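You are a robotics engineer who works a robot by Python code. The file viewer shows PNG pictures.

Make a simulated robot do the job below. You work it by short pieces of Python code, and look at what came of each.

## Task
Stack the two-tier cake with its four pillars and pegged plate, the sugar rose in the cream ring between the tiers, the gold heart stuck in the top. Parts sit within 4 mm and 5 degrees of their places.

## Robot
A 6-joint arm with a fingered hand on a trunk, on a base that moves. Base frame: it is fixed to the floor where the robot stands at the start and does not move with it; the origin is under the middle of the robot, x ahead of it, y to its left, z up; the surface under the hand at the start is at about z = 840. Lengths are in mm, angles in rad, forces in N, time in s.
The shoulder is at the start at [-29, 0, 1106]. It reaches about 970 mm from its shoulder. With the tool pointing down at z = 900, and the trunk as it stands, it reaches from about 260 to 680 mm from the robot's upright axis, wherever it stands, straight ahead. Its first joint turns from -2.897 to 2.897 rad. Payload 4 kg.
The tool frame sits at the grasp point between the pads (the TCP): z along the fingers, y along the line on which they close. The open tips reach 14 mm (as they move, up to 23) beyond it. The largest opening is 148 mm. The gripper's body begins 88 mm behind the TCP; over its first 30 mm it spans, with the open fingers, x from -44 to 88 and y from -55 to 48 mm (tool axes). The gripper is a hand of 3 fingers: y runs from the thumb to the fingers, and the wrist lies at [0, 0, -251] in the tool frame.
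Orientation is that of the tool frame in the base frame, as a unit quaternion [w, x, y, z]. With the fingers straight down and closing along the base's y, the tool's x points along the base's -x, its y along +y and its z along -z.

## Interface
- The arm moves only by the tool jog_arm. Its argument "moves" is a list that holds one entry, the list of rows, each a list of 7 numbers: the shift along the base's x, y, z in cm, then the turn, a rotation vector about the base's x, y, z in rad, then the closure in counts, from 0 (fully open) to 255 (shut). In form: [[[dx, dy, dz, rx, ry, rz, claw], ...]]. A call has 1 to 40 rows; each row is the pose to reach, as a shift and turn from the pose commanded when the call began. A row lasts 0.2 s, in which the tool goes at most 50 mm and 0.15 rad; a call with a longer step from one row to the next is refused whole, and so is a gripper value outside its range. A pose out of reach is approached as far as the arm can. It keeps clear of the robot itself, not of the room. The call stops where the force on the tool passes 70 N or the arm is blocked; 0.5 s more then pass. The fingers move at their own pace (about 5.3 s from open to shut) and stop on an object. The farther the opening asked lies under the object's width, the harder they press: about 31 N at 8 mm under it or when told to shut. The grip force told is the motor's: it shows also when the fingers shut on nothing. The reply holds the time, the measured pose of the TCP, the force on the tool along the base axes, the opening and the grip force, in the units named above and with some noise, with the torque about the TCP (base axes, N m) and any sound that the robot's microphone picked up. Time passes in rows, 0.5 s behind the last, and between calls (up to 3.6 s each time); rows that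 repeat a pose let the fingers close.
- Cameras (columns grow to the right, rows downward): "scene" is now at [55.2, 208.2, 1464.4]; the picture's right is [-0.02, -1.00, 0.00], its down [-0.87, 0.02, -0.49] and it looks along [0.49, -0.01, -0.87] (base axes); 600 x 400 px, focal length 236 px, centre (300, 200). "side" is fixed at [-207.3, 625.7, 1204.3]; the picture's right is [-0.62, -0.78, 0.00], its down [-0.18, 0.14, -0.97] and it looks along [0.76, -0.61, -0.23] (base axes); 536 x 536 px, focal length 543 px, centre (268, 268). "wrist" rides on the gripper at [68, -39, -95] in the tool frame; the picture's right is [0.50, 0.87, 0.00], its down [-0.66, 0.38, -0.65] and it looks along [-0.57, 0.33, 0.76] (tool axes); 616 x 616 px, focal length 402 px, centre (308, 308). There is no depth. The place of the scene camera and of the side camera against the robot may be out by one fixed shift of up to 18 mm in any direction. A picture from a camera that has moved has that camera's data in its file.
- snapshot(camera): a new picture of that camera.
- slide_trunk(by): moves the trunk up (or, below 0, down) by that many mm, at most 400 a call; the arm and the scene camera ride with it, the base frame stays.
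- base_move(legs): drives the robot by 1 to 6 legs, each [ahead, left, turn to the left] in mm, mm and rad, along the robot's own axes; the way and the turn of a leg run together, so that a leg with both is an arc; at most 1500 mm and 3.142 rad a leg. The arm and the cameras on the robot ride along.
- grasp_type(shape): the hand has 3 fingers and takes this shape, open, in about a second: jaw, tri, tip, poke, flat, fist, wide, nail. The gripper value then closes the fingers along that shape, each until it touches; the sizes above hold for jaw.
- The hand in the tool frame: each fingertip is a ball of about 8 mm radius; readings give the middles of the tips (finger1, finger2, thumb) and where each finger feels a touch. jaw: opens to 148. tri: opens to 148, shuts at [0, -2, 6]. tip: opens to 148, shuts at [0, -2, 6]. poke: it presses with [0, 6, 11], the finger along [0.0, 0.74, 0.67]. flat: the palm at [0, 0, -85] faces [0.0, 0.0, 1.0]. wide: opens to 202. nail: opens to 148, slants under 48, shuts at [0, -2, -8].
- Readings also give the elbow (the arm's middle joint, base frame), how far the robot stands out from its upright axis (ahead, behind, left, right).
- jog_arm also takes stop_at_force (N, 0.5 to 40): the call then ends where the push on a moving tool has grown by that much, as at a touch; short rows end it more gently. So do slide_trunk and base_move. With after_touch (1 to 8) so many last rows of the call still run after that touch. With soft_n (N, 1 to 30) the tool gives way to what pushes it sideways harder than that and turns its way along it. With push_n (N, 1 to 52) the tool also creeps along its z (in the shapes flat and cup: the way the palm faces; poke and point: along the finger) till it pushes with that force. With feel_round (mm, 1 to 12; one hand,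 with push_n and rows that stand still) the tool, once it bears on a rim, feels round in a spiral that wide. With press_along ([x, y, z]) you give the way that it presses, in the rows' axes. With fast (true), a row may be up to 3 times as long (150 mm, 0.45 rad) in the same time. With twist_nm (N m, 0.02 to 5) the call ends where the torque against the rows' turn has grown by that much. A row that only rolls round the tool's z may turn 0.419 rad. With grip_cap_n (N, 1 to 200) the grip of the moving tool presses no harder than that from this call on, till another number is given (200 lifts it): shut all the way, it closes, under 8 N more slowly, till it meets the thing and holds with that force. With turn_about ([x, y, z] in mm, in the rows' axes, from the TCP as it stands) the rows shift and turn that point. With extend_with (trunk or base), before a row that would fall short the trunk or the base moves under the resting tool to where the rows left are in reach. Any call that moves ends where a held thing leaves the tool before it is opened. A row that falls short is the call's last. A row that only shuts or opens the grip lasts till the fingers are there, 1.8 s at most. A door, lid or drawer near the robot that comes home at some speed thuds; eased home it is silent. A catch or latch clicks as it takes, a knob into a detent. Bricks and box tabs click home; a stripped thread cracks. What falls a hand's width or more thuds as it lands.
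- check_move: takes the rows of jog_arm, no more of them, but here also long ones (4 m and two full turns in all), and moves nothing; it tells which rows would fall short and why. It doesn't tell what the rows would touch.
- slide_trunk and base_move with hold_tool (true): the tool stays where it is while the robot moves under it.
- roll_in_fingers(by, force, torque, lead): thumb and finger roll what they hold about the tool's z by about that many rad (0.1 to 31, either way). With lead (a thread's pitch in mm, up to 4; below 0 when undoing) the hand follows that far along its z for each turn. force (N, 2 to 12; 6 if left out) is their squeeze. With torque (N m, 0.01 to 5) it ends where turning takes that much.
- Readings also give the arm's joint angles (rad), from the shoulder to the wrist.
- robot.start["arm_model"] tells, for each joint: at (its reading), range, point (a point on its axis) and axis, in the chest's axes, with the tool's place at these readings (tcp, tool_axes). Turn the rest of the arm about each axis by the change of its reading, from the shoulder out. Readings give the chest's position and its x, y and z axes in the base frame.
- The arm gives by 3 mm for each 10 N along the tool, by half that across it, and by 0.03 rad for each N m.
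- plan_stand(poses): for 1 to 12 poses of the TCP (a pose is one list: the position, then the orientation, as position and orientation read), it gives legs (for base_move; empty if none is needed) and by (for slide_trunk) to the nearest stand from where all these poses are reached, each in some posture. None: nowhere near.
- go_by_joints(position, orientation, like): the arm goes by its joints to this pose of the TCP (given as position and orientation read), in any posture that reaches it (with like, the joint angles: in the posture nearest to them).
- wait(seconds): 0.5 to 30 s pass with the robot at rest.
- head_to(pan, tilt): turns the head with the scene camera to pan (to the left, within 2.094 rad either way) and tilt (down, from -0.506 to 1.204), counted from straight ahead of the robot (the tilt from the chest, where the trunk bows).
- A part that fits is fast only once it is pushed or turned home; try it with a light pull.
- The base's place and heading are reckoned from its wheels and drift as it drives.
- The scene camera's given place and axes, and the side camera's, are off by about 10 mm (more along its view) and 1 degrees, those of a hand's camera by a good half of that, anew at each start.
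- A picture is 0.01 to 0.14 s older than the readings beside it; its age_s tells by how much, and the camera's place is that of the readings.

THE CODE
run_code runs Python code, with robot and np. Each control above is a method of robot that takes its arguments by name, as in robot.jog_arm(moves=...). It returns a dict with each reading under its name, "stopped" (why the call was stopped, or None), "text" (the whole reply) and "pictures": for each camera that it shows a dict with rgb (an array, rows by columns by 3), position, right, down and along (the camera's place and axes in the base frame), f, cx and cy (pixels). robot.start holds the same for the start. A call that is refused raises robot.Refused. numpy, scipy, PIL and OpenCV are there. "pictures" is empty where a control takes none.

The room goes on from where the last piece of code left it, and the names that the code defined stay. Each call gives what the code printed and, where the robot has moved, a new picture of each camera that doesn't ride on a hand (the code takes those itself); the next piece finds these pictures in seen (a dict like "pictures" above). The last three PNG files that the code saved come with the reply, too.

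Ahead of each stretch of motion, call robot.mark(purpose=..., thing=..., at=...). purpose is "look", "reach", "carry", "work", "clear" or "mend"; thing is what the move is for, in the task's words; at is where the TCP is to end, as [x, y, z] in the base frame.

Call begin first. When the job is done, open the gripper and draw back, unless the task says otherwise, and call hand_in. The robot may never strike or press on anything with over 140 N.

Request:
begin()

```text
The code runs in /workdir/runs/start0.
clock: 0.0
position: [395.0, -54.9, 1150.3]
orientation: [-0.001, 0.0, 1.0, 0.0]
wrist_force: [0.4, 0.5, -0.5]
wrist_torque: [0.01, -0.02, -0.05]
width: 148.1
gripper_force: 0.0
shape: jaw
fingertips: [[71.5, 40.5, 5.9], [-71.4, 41.2, 5.9], [-0.2, -82.3, 5.7]]
joint angles: [0.143, -0.016, 0.0, 1.751, 0.023, 1.258, -1.719]
elbow: [58.7, -6.8, 1472.4]
trunk travel left (down, up): [-257.0, 59.0]
robot x, y, heading: [-0.3, 0.5, 0.002]
stands out: [478.0, 289.0, 336.0, 260.0]
chest position: [-57.6, 0.4, 1110.2]
chest axes: [[0.9889, 0.0, -0.1486], [0.0, 1.0, 0.0], [0.1486, 0.0, 0.9889]]
head pan, tilt: [-0.023, 1.063]
at 0 s; pictures: scene, side
```

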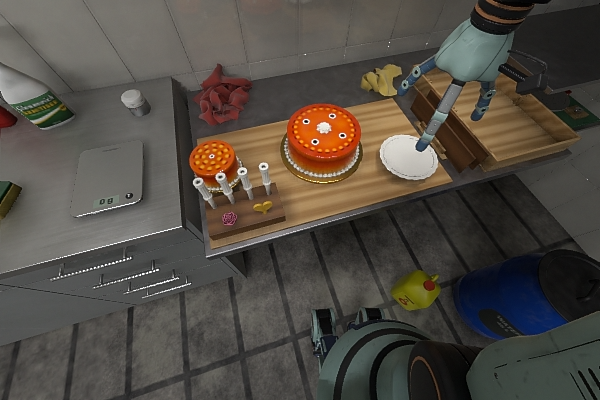

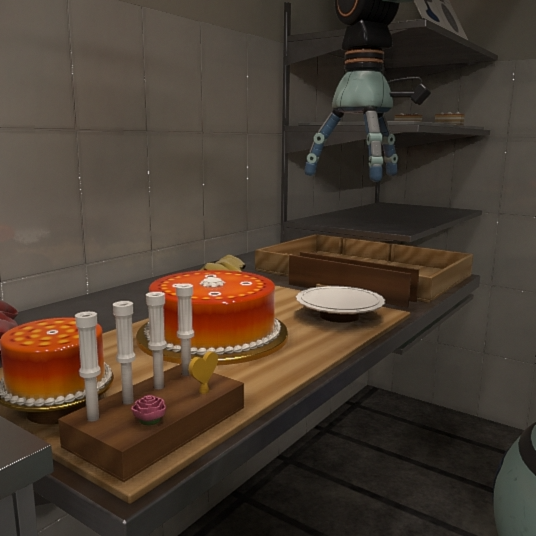

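```python
from PIL import Image
import json
print(robot.start.keys())
print(robot.start['arm_model'])
def save(p,name,box=None,s=1):
    im=Image.fromarray(p['rgb'])
    if box: im=im.crop(box)
    if s!=1: im=im.resize((int(im.width*s),int(im.height*s)),Image.BICUBIC)
    im.save(name)
P0={}
for c in ['scene','side','wrist']:
    r=robot.snapshot(camera=c)
    P0[c]=r['pictures'][c]
    print(c,{k:v for k,v in P0[c].items() if k!='rgb'})
print(r['text'])
save(P0['scene'],'a.png',(170,80,470,260),4)
save(P0['side'],'b.png',(0,240,420,500),3)
save(P0['wrist'],'c.png',None,1.6)
```

```text
dict_keys(['stopped', 'text', 'clock', 'position', 'orientation', 'wrist_force', 'wrist_torque', 'width', 'gripper_force', 'shape', 'fingertips', 'joint angles', 'elbow', 'trunk travel left (down, up)', 'robot x, y, heading', 'stands out', 'chest position', 'chest axes', 'head pan, tilt', 'pictures', 'arm_model'])
{'at': [0.14294, -0.01518, 0.0, 1.75091, 0.02234, 1.25821, -1.71897], 'range': [[-2.86234, 2.86234], [-1.46608, 2.05949], [0.0, 0.0], [0.03491, 2.56563], [-2.86234, 2.86234], [-2.00713, 2.00713], [-3.00197, 3.00197]], 'point': [[30.0, 0.0, -167.5], [30.0, 0.0, 0.0], [28.3, 0.2, 112.3], [62.0, -4.6, 374.9], [176.2, -21.0, 394.3], [405.6, -54.0, 355.7], [416.0, -54.0, 286.5]], 'axis': [[0.0, 0.0, -1.0], [0.1424, 0.9898, 0.0], [0.0, 0.0, 0.0], [0.1424, 0.9898, 0.0], [0.9764, -0.1405, -0.1642], [0.146, 0.989, 0.022], [0.1487, 0.0, -0.9889]], 'slides': [False, False, False, False, False, False, False], 'tcp': [442.9, -54.0, 107.8], 'tool_axes': [[-0.9889, 0.0, -0.1487], [0.0, 1.0, 0.0], [0.1487, 0.0, -0.9889]]}
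scene {'position': array([  55.2,  208.2, 1464.4]), 'right': array([-0.022 , -0.9998,  0.    ]), 'down': array([-0.8732,  0.0192, -0.487 ]), 'along': array([ 0.4869, -0.0107, -0.8734]), 'f': 235.6, 'cx': 300.0, 'cy': 200.0, 'age_s': 0.029}
side {'position': array([-207.3,  625.7, 1204.3]), 'right': array([-0.6242, -0.7812,  0.    ]), 'down': array([-0.1766,  0.1411, -0.9741]), 'along': array([ 0.761 , -0.6081, -0.2261]), 'f': 542.9, 'cx': 268.0, 'cy': 268.0, 'age_s': 0.051}
wrist {'position': array([ 327.1,  -91.9, 1245.3]), 'right': array([-0.4999,  0.8661, -0.0015]), 'down': array([0.6541, 0.3786, 0.6549]), 'along': array([ 0.5677,  0.3264, -0.7558]), 'f': 401.7, 'cx': 308.0, 'cy': 308.0, 'age_s': 0.039}
taken
at 0 s; pictures: a.png, b.png, c.png
```

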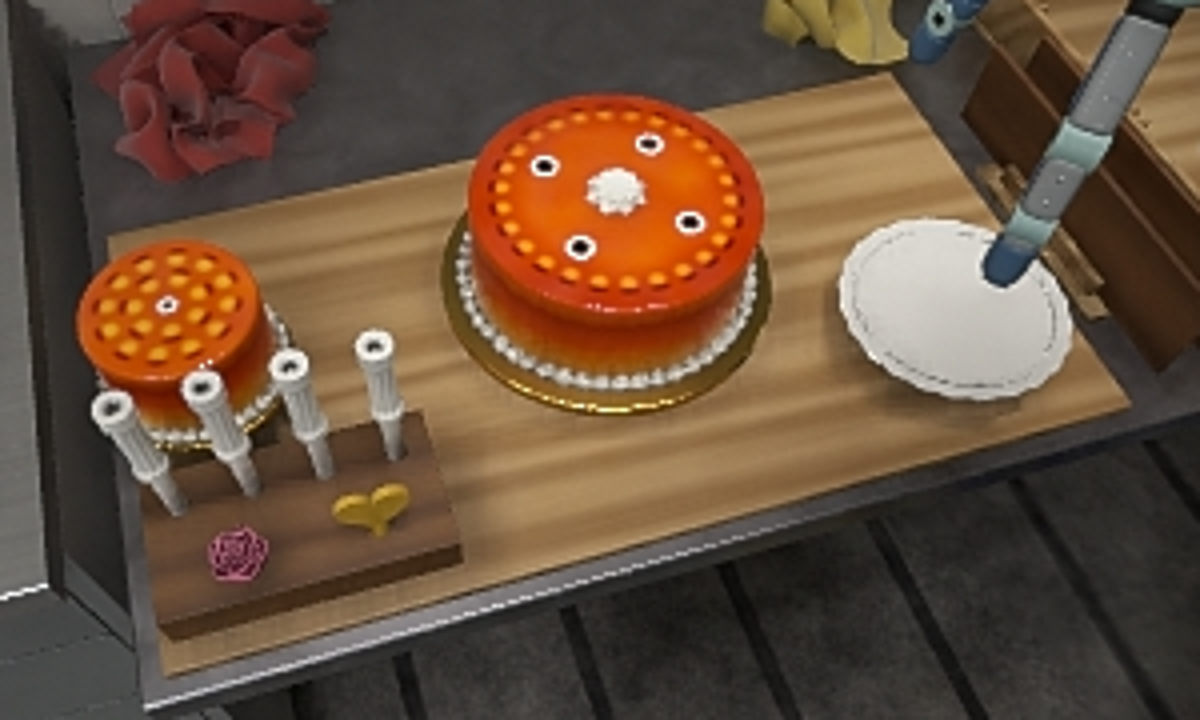

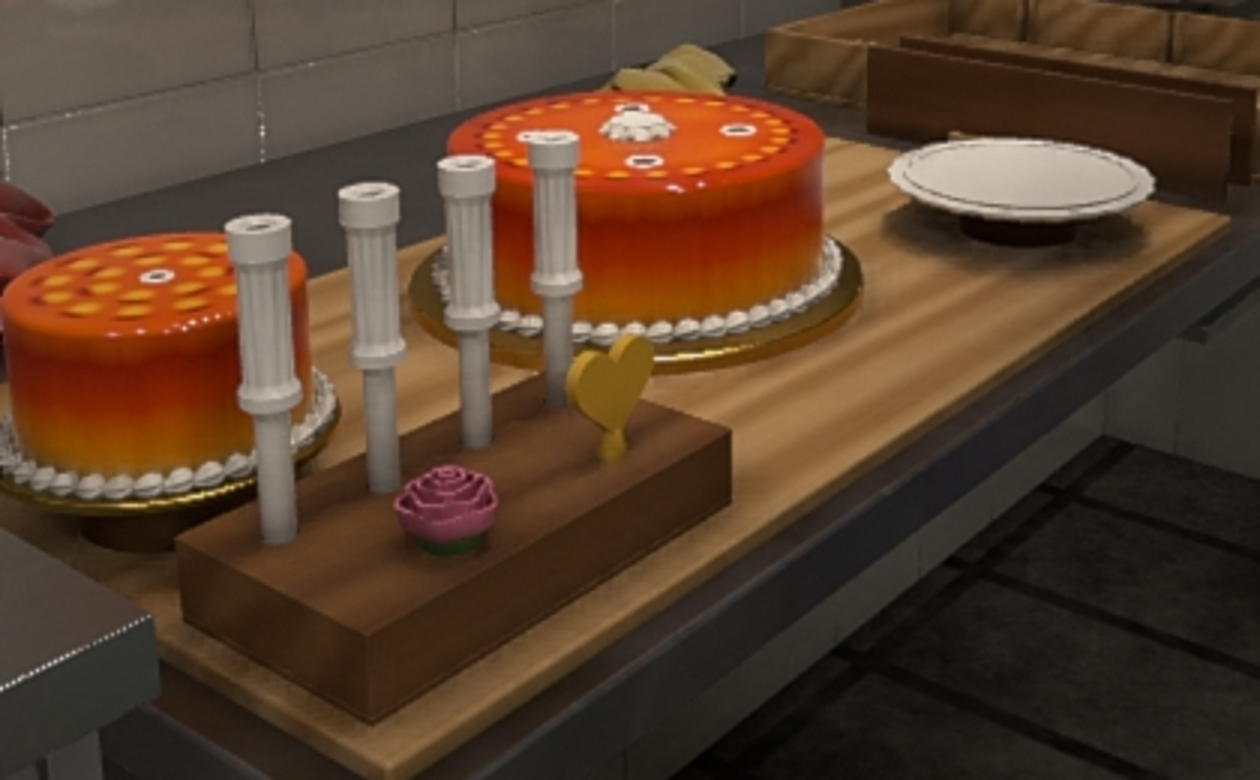

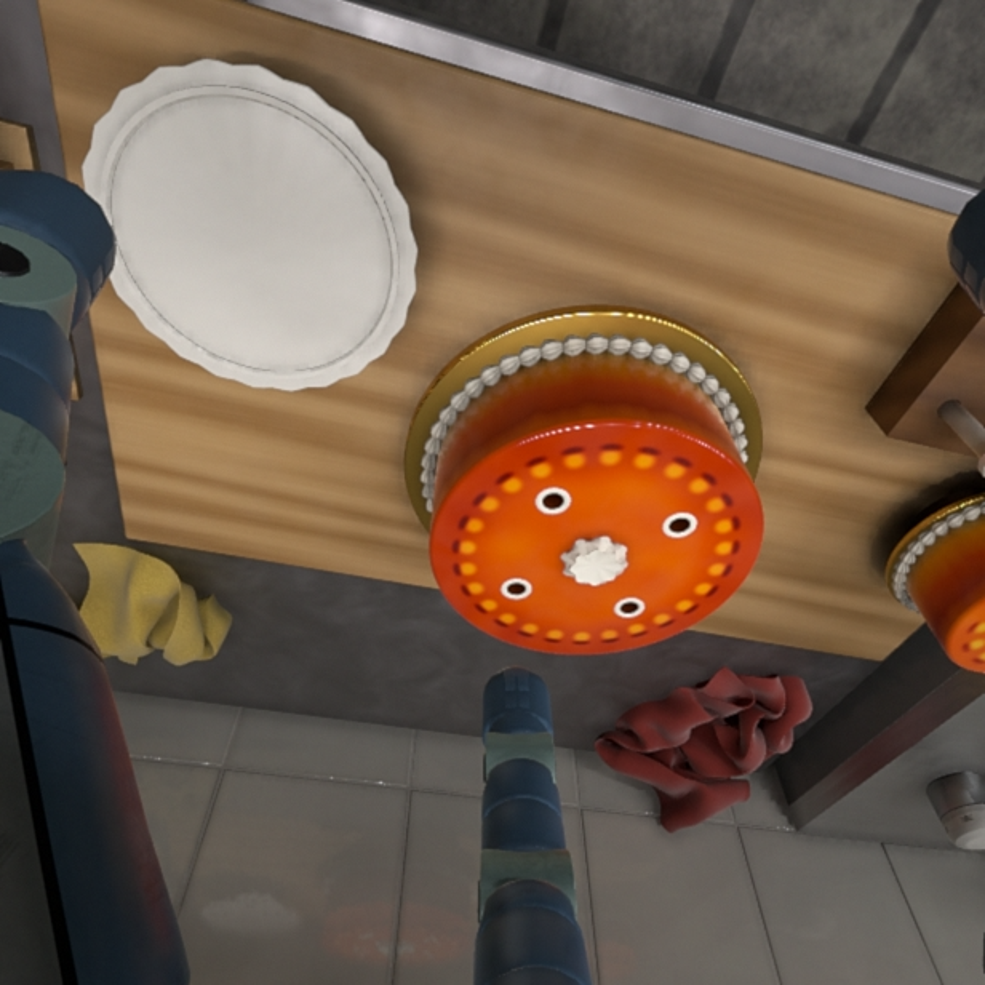

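```python
import cv2
from scipy.spatial.transform import Rotation as Rot
from scipy.optimize import least_squares
np.set_printoptions(precision=2,suppress=True,linewidth=150)
def snap(c,n=6):
    ps=[robot.snapshot(camera=c)['pictures'][c] for i in range(n)]
    p=dict(ps[-1]); p['rgb']=np.mean([q['rgb'].astype(float) for q in ps],0).round().astype(np.uint8)
    for k in ['position','right','down','along']: p[k]=np.mean([q[k] for q in ps],0)
    return p
def ray(p,u,v):
    d=p['right']*(u-p['cx'])/p['f']+p['down']*(v-p['cy'])/p['f']+p['along']
    return np.array(p['position'],float),d/np.linalg.norm(d)
def onz(p,u,v,z):
    o,d=ray(p,u,v); return o+d*(z-o[2])/d[2]
def proj(p,X):
    X=np.asarray(X,float)-p['position']
    z=X@p['along']; return np.stack([p['cx']+p['f']*(X@p['right'])/z,p['cy']+p['f']*(X@p['down'])/z],-1)
def tri(obs):
    A=np.zeros((3,3));b=np.zeros(3)
    for p,u,v in obs:
        o,d=ray(p,u,v);M=np.eye(3)-np.outer(d,d);A+=M;b+=M@o
    X=np.linalg.solve(A,b)
    return X,[proj(p,X)-[u,v] for p,u,v in obs]
from PIL import ImageDraw
def zoom(p,name,box,s,pts=None,step=10):
    # continuous coords: pixel i spans i..i+1
    im=Image.fromarray(p['rgb']).crop(box); im=im.resize((im.width*s,im.height*s),Image.BICUBIC)
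    d=ImageDraw.Draw(im)
    for u in range(-(-box[0]//step)*step,box[2],step):
        d.line([((u-box[0])*s,0),((u-box[0])*s,8)],fill=(0,255,255)); d.text(((u-box[0])*s+2,8),str(u),fill=(0,255,255))
    for v in range(-(-box[1]//step)*step,box[3],step):
        d.line([(0,(v-box[1])*s),(8,(v-box[1])*s)],fill=(0,255,255)); d.text((10,(v-box[1])*s-4),str(v),fill=(0,255,255))
    if pts is not None:
        for u,v in np.reshape(pts,(-1,2)):
            x=(u-box[0])*s;y=(v-box[1])*s; d.ellipse([x-1.5,y-1.5,x+1.5,y+1.5],fill=(0,255,0))
    im.save(name)
for c in P0: P0[c]=snap(c,10)
print(robot.snapshot(camera='side').keys())
zoom(P0['side'],'a.png',(280,270,400,330),10)
zoom(P0['side'],'b.png',(0,265,290,445),5)
zoom(P0['scene'],'c.png',(180,95,370,245),7)
```

```text
dict_keys(['stopped', 'text', 'taken', 'pictures'])
at 0 s; pictures: a.png, b.png, c.png
```

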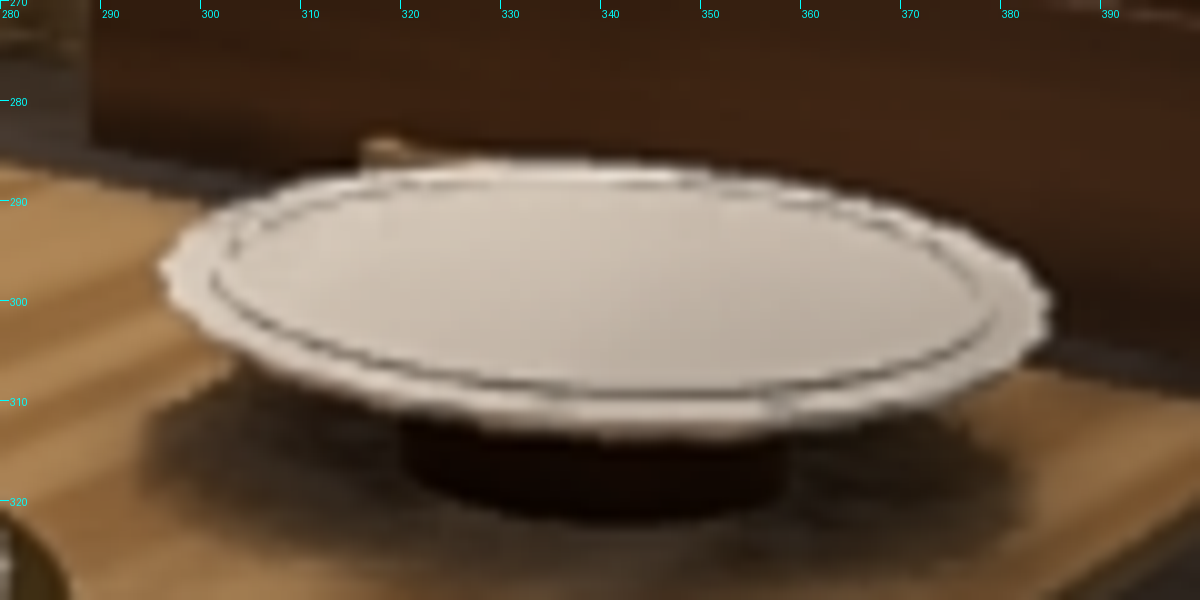

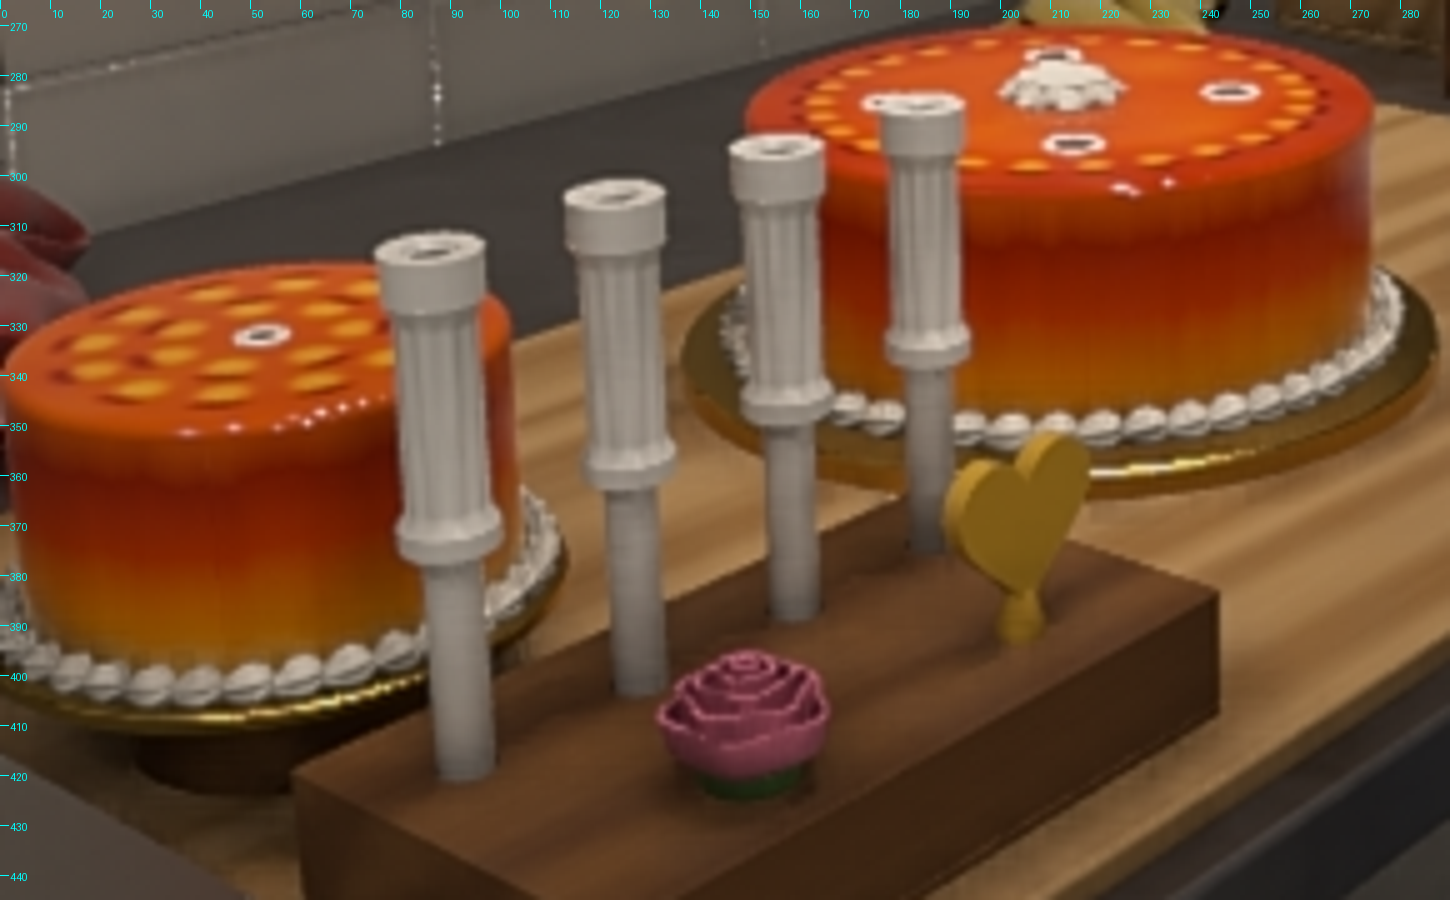

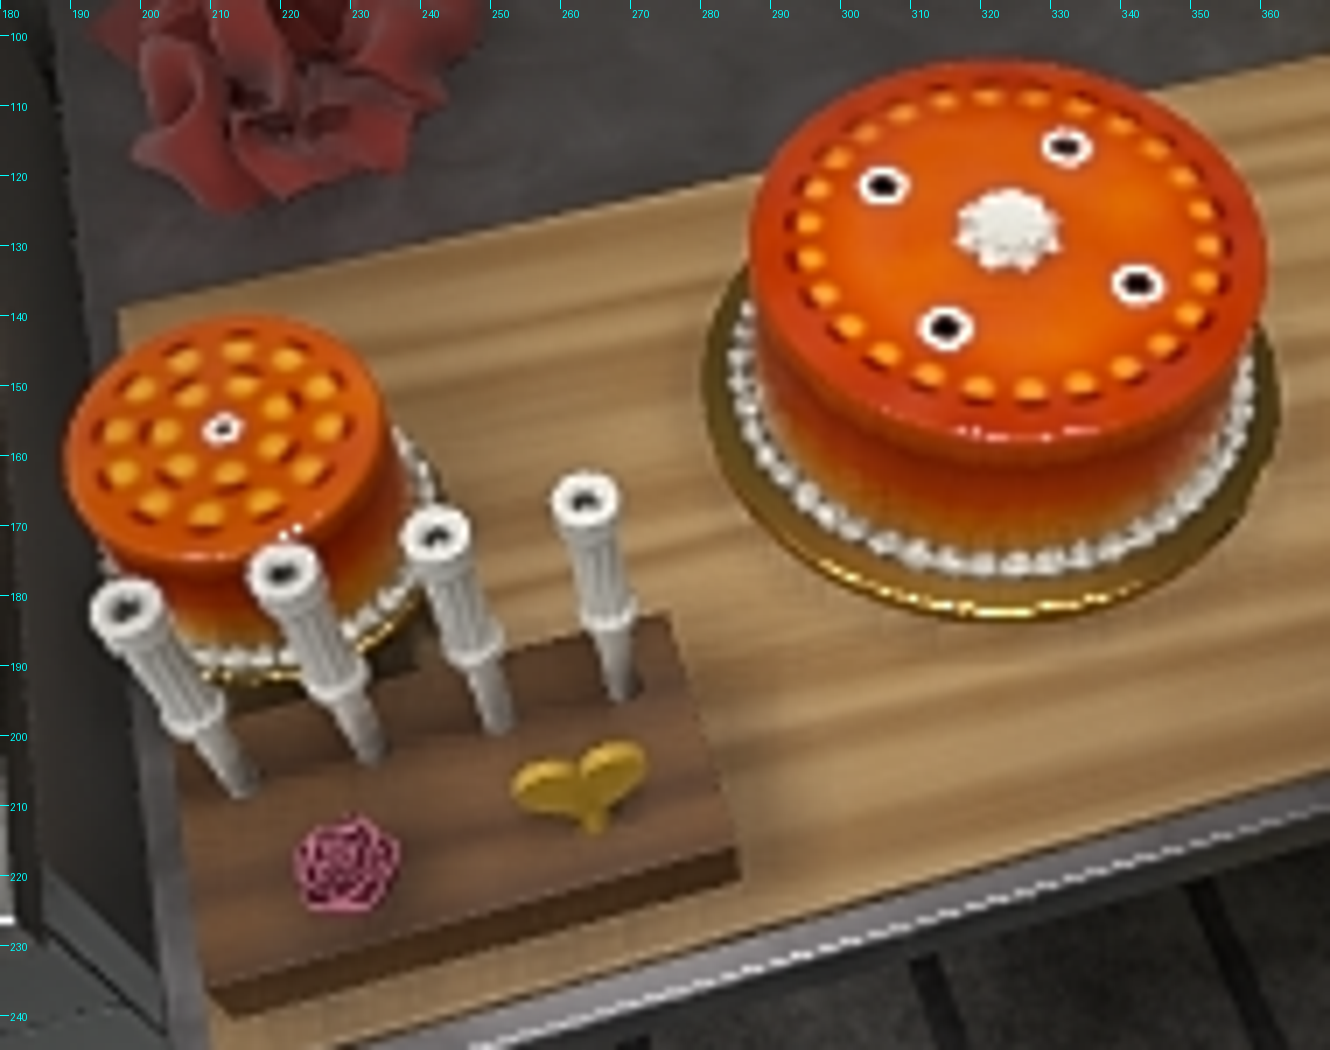

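```python
S=P0['scene'];D=P0['side'];W=P0['wrist']
sc=lambda x,y:(S,180+x/7,95+y/7)
sd=lambda x,y:(D,x/5,265+y/5)
wr=lambda x,y:(W,x/1.6,y/1.6)
F0={'HA':[sc(945,327),sd(1073,144),wr(680,525)],'HB':[sc(1137,284),sd(1229,92),wr(553,500)],'HC':[sc(1066,146),sd(1053,56),wr(516,589)],'HD':[sc(884,185),sd(890,102),wr(629,607)],
'P1':[sc(127,608),sd(431,249)],'P2':[sc(283,573),sd(615,195)],'P3':[sc(436,536),sd(777,148)],'P4':[sc(585,500),sd(922,105)],'HS':[sc(222,429),sd(262,335)],
'P1b':[sc(241,785),sd(467,772)],'P2b':[sc(371,753),sd(640,686)],'P3b':[sc(497,723),sd(794,612)],'P4b':[sc(622,691),sd(931,545)],
'rose':[sc(343,860),sd(747,660)],'heartnotch':[sc(579,770),sd(1012,470)],'heartb':[sc(595,825),sd(1020,635)],
'blk1':[sc(737,846),sd(1219,592)],'blk1b':[sc(740,878),sd(1219,712)],'cream':[sc(1008,228),sd(1062,84),wr(595,561)]}
for k,o in F0.items():
    X,e=tri(o);print(k,X,np.ravel(e))
    if len(o)==3: print('    ',tri(o[:2])[0],tri([o[0],o[2]])[0],tri(o[1:])[0])
zoom(W,'a.png',(40,25,280,255),5)
zoom(W,'b.png',(245,180,485,420),5)
zoom(S,'c.png',(365,0,565,200),6)
```

```text
HA [518.85 154.31 957.85] [ 0.39  2.2   1.83  1.69 -0.56  9.9 ]
     [524.6  154.77 959.85] [518.23 153.42 955.9 ] [515.71 154.22 956.17]
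HB [541.57  73.56 957.48] [ 0.44  2.01  1.81  1.69 -0.32 10.24]
     [546.61  74.33 959.85] [541.52  72.67 954.64] [538.58  73.23 956.07]
HC [622.58  96.13 958.18] [ 0.31  1.94  1.29  1.73 -0.48  8.69]
     [627.15  96.58 960.97] [624.1   95.8  954.31] [619.38  95.87 956.78]
HD [599.89 176.83 958.23] [ 0.17  2.09  1.79  2.07 -0.5   9.19]
     [605.7  177.08 960.83] [599.91 176.14 955.35] [596.7  176.95 956.53]
P1 [ 352.77  429.85 1022.67] [ 0.11  0.1  -0.23 -0.16]
P2 [ 365.41  381.96 1022.69] [ 0.06  0.05 -0.11 -0.07]
P3 [ 379.27  333.82 1022.34] [ 0.08  0.08 -0.16 -0.09]
P4 [ 392.77  285.51 1022.42] [ 0.11  0.12 -0.23 -0.13]
HS [467.77 434.13 971.95] [ 0.22  0.2  -0.47 -0.32]
P1b [352.2  431.79 899.86] [ 0.25  0.23 -0.67 -0.38]
P2b [365.37 383.67 900.22] [ 0.1   0.1  -0.27 -0.15]
P3b [377.89 335.91 900.41] [ 0.02  0.02 -0.04 -0.02]
P4b [391.78 287.62 900.25] [-0.05 -0.05  0.14  0.07]
rose [308.03 381.3  927.75] [-0.34 -0.33  0.95  0.48]
heartnotch [334.42 296.03 942.41] [-0.17 -0.18  0.47  0.24]
heartb [333.76 295.78 898.45] [-0.09 -0.1   0.27  0.13]
blk1 [323.81 241.46 897.97] [-0.04 -0.05  0.13  0.06]
blk1b [325.36 241.64 863.6 ] [ 0.14  0.16 -0.41 -0.16]
cream [569.88 125.24 962.08] [ 0.45  1.98  1.82  2.24 -0.09 10.14]
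     [574.08 126.41 965.54] [570.76 124.79 957.9 ] [566.88 124.81 960.66]
at 0 s; pictures: a.png, b.png, c.png
```

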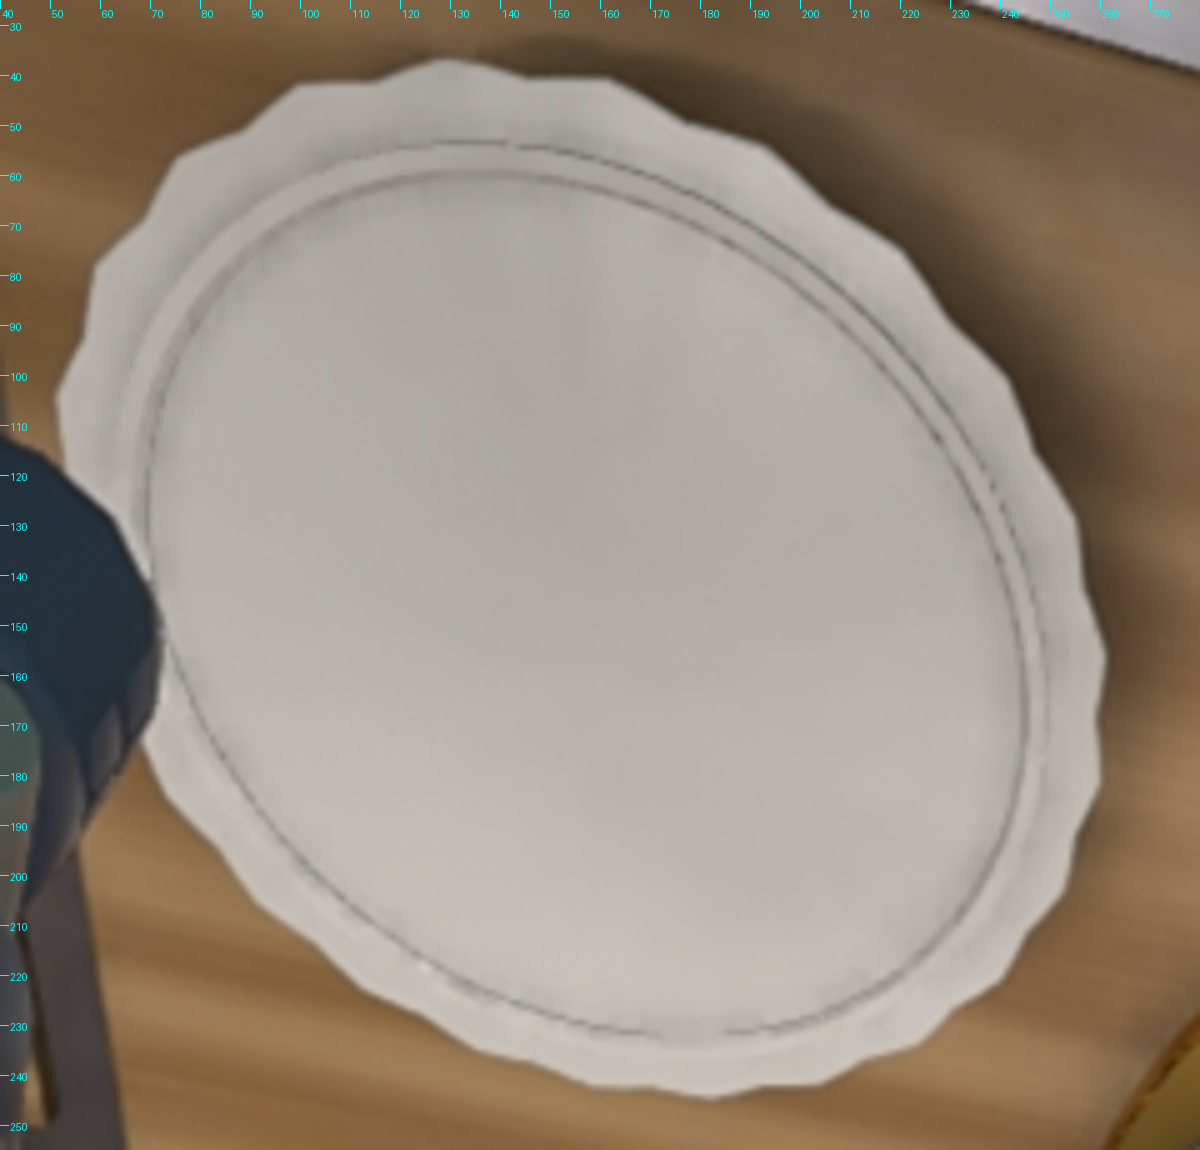

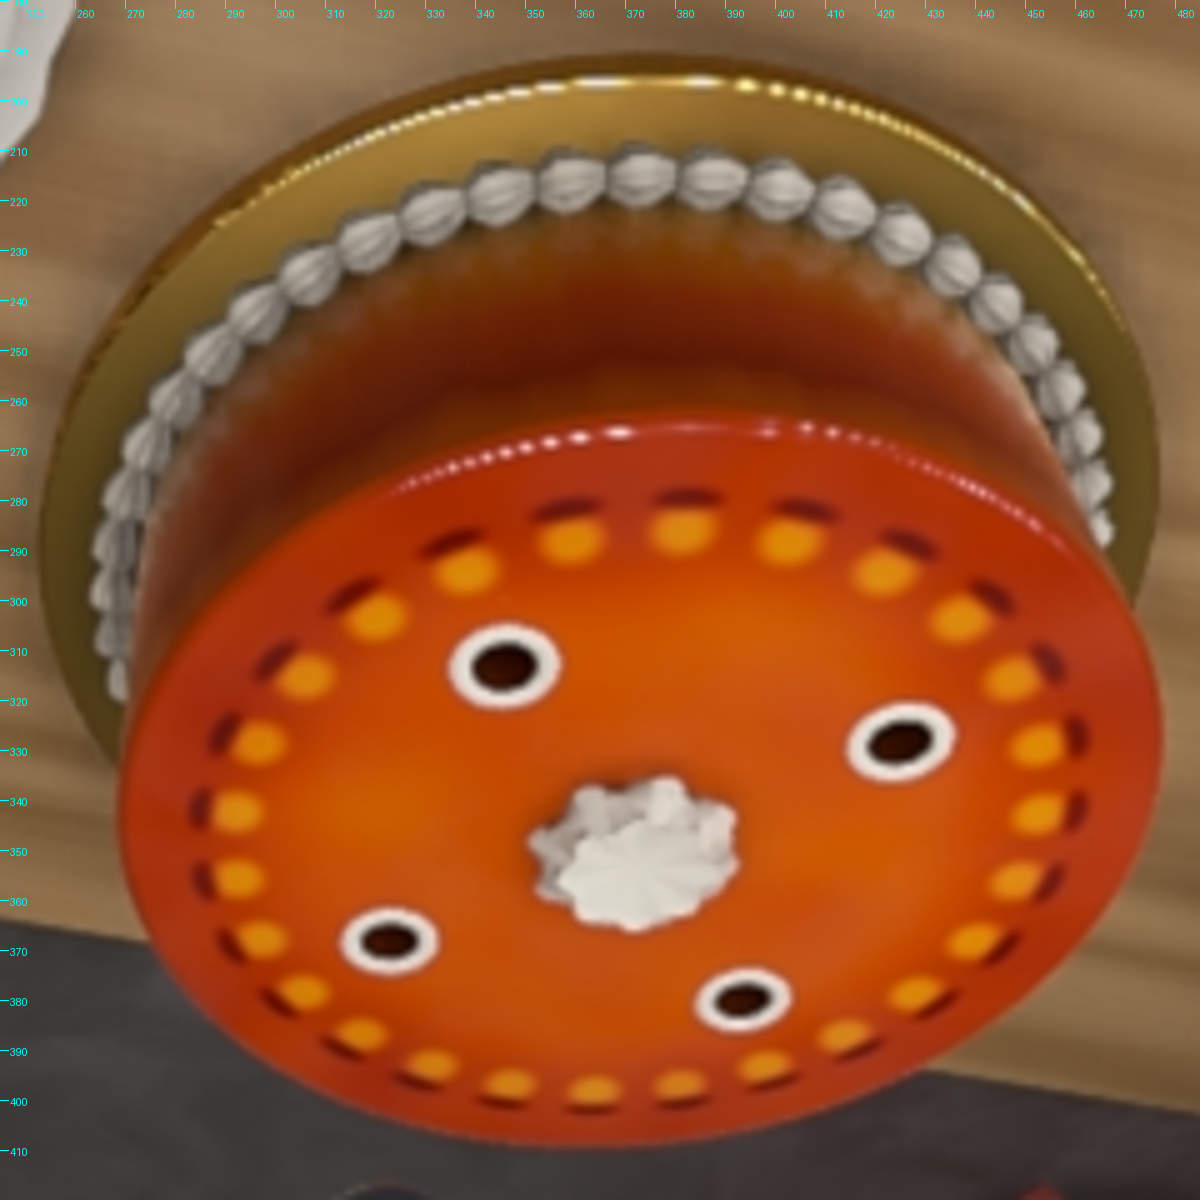

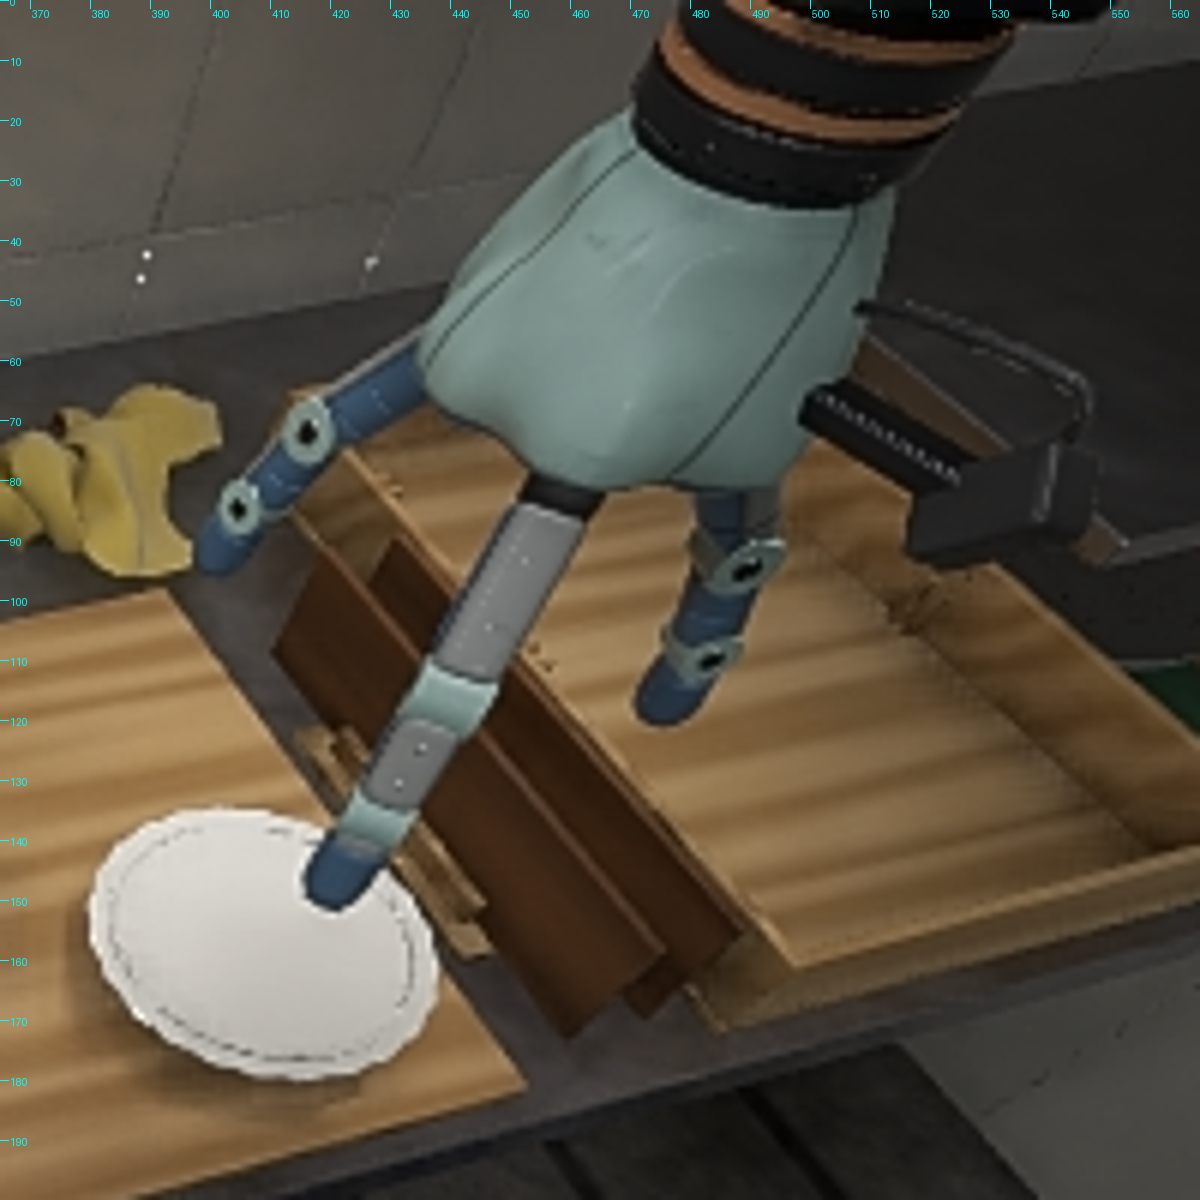

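```python
def Rq(q): return Rot.from_quat([q[1],q[2],q[3],q[0]])
def qR(R): x=R.as_quat(); return [float(x[3]),float(x[0]),float(x[1]),float(x[2])]
Rdown=Rq([0,0,1,0])
def Ryaw(deg): return Rot.from_euler('z',deg,degrees=True)*Rdown
def tips(r): return np.array(r['position'])+Rq(r['orientation']).apply(np.array(r['fingertips']))
r0=robot.start
T=tips(r0);print(T)
def circ(p,X,rad,n=24):
    d=X-p['position'];d/=np.linalg.norm(d);a=np.cross(d,[0,0,1.]);a/=np.linalg.norm(a);b=np.cross(d,a)
    t=np.linspace(0,2*np.pi,n,endpoint=False)
    return proj(p,X+rad*(np.outer(np.cos(t),a)+np.outer(np.sin(t),b)))
zoom(D,'a.png',(295,60,440,190),8,np.vstack([circ(D,t,8) for t in T]))
zoom(S,'b.png',(385,55,505,160),10,np.vstack([circ(S,t,8) for t in T]))
zoom(W,'c.png',(0,0,616,616),2,np.vstack([circ(W,t,8) for t in T]),50)
for pos,yaw in [([353,430,1000],-45),([353,430,1130],-45),([622,96,1130],0),([622,96,1010],0),([468,434,950],0),([570,125,1200],0),([470,-100,895],0),([308,381,915],0)]:
    print(pos,robot.plan_stand(poses=[pos+qR(Ryaw(yaw))])['text'])
    d=(np.array(pos)-r0['position'])/10
    print('   ',robot.check_move(moves=[[list(map(float,d))+[0,0,float(np.radians(yaw)),0]]])['text'])
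```

```text
[[ 323.49  -14.4  1144.54]
 [ 466.39  -13.7  1144.26]
 [ 395.19 -137.2  1144.6 ]]
[353, 430, 1000] legs: [[75.0, 0.0, 0.0]]
by: 0.0
    every row is in reach
fingertips at the last pose, as now bent (base frame): [[332.0, 510.0, 995.0], [432.0, 410.0, 995.0], [295.0, 373.0, 995.0]]
[353, 430, 1130] legs: [[75.0, 75.0, 0.0]]
by: 0.0
    every row is in reach
fingertips at the last pose, as now bent (base frame): [[332.0, 510.0, 1125.0], [432.0, 410.0, 1125.0], [295.0, 373.0, 1125.0]]
[622, 96, 1130] legs: [[150.0, 0.0, 0.0]]
by: 0.0
    every row is in reach
fingertips at the last pose, as now bent (base frame): [[551.0, 138.0, 1125.0], [693.0, 138.0, 1125.0], [622.0, 15.0, 1125.0]]
[622, 96, 1010] legs: [[150.0, 0.0, 0.0]]
by: 0.0
    every row is in reach
fingertips at the last pose, as now bent (base frame): [[551.0, 138.0, 1005.0], [693.0, 138.0, 1005.0], [622.0, 15.0, 1005.0]]
[468, 434, 950] legs: [[75.0, 75.0, 0.0]]
by: 0.0
    every row is in reach
fingertips at the last pose, as now bent (base frame): [[397.0, 476.0, 945.0], [539.0, 476.0, 945.0], [468.0, 353.0, 945.0]]
[570, 125, 1200] legs: [[150.0, 0.0, 0.0]]
by: 0.0
    every row is in reach
fingertips at the last pose, as now bent (base frame): [[499.0, 167.0, 1195.0], [641.0, 167.0, 1195.0], [570.0, 44.0, 1195.0]]
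[470, -100, 895] legs: []
by: 0.0
    every row is in reach
fingertips at the last pose, as now bent (base frame): [[399.0, -58.0, 890.0], [541.0, -58.0, 890.0], [470.0, -181.0, 890.0]]
[308, 381, 915] legs: []
by: 0.0
    every row is in reach
fingertips at the last pose, as now bent (base frame): [[237.0, 423.0, 910.0], [379.0, 423.0, 910.0], [308.0, 300.0, 910.0]]
at 0 s; pictures: scene, side, a.png, b.png, c.png
```

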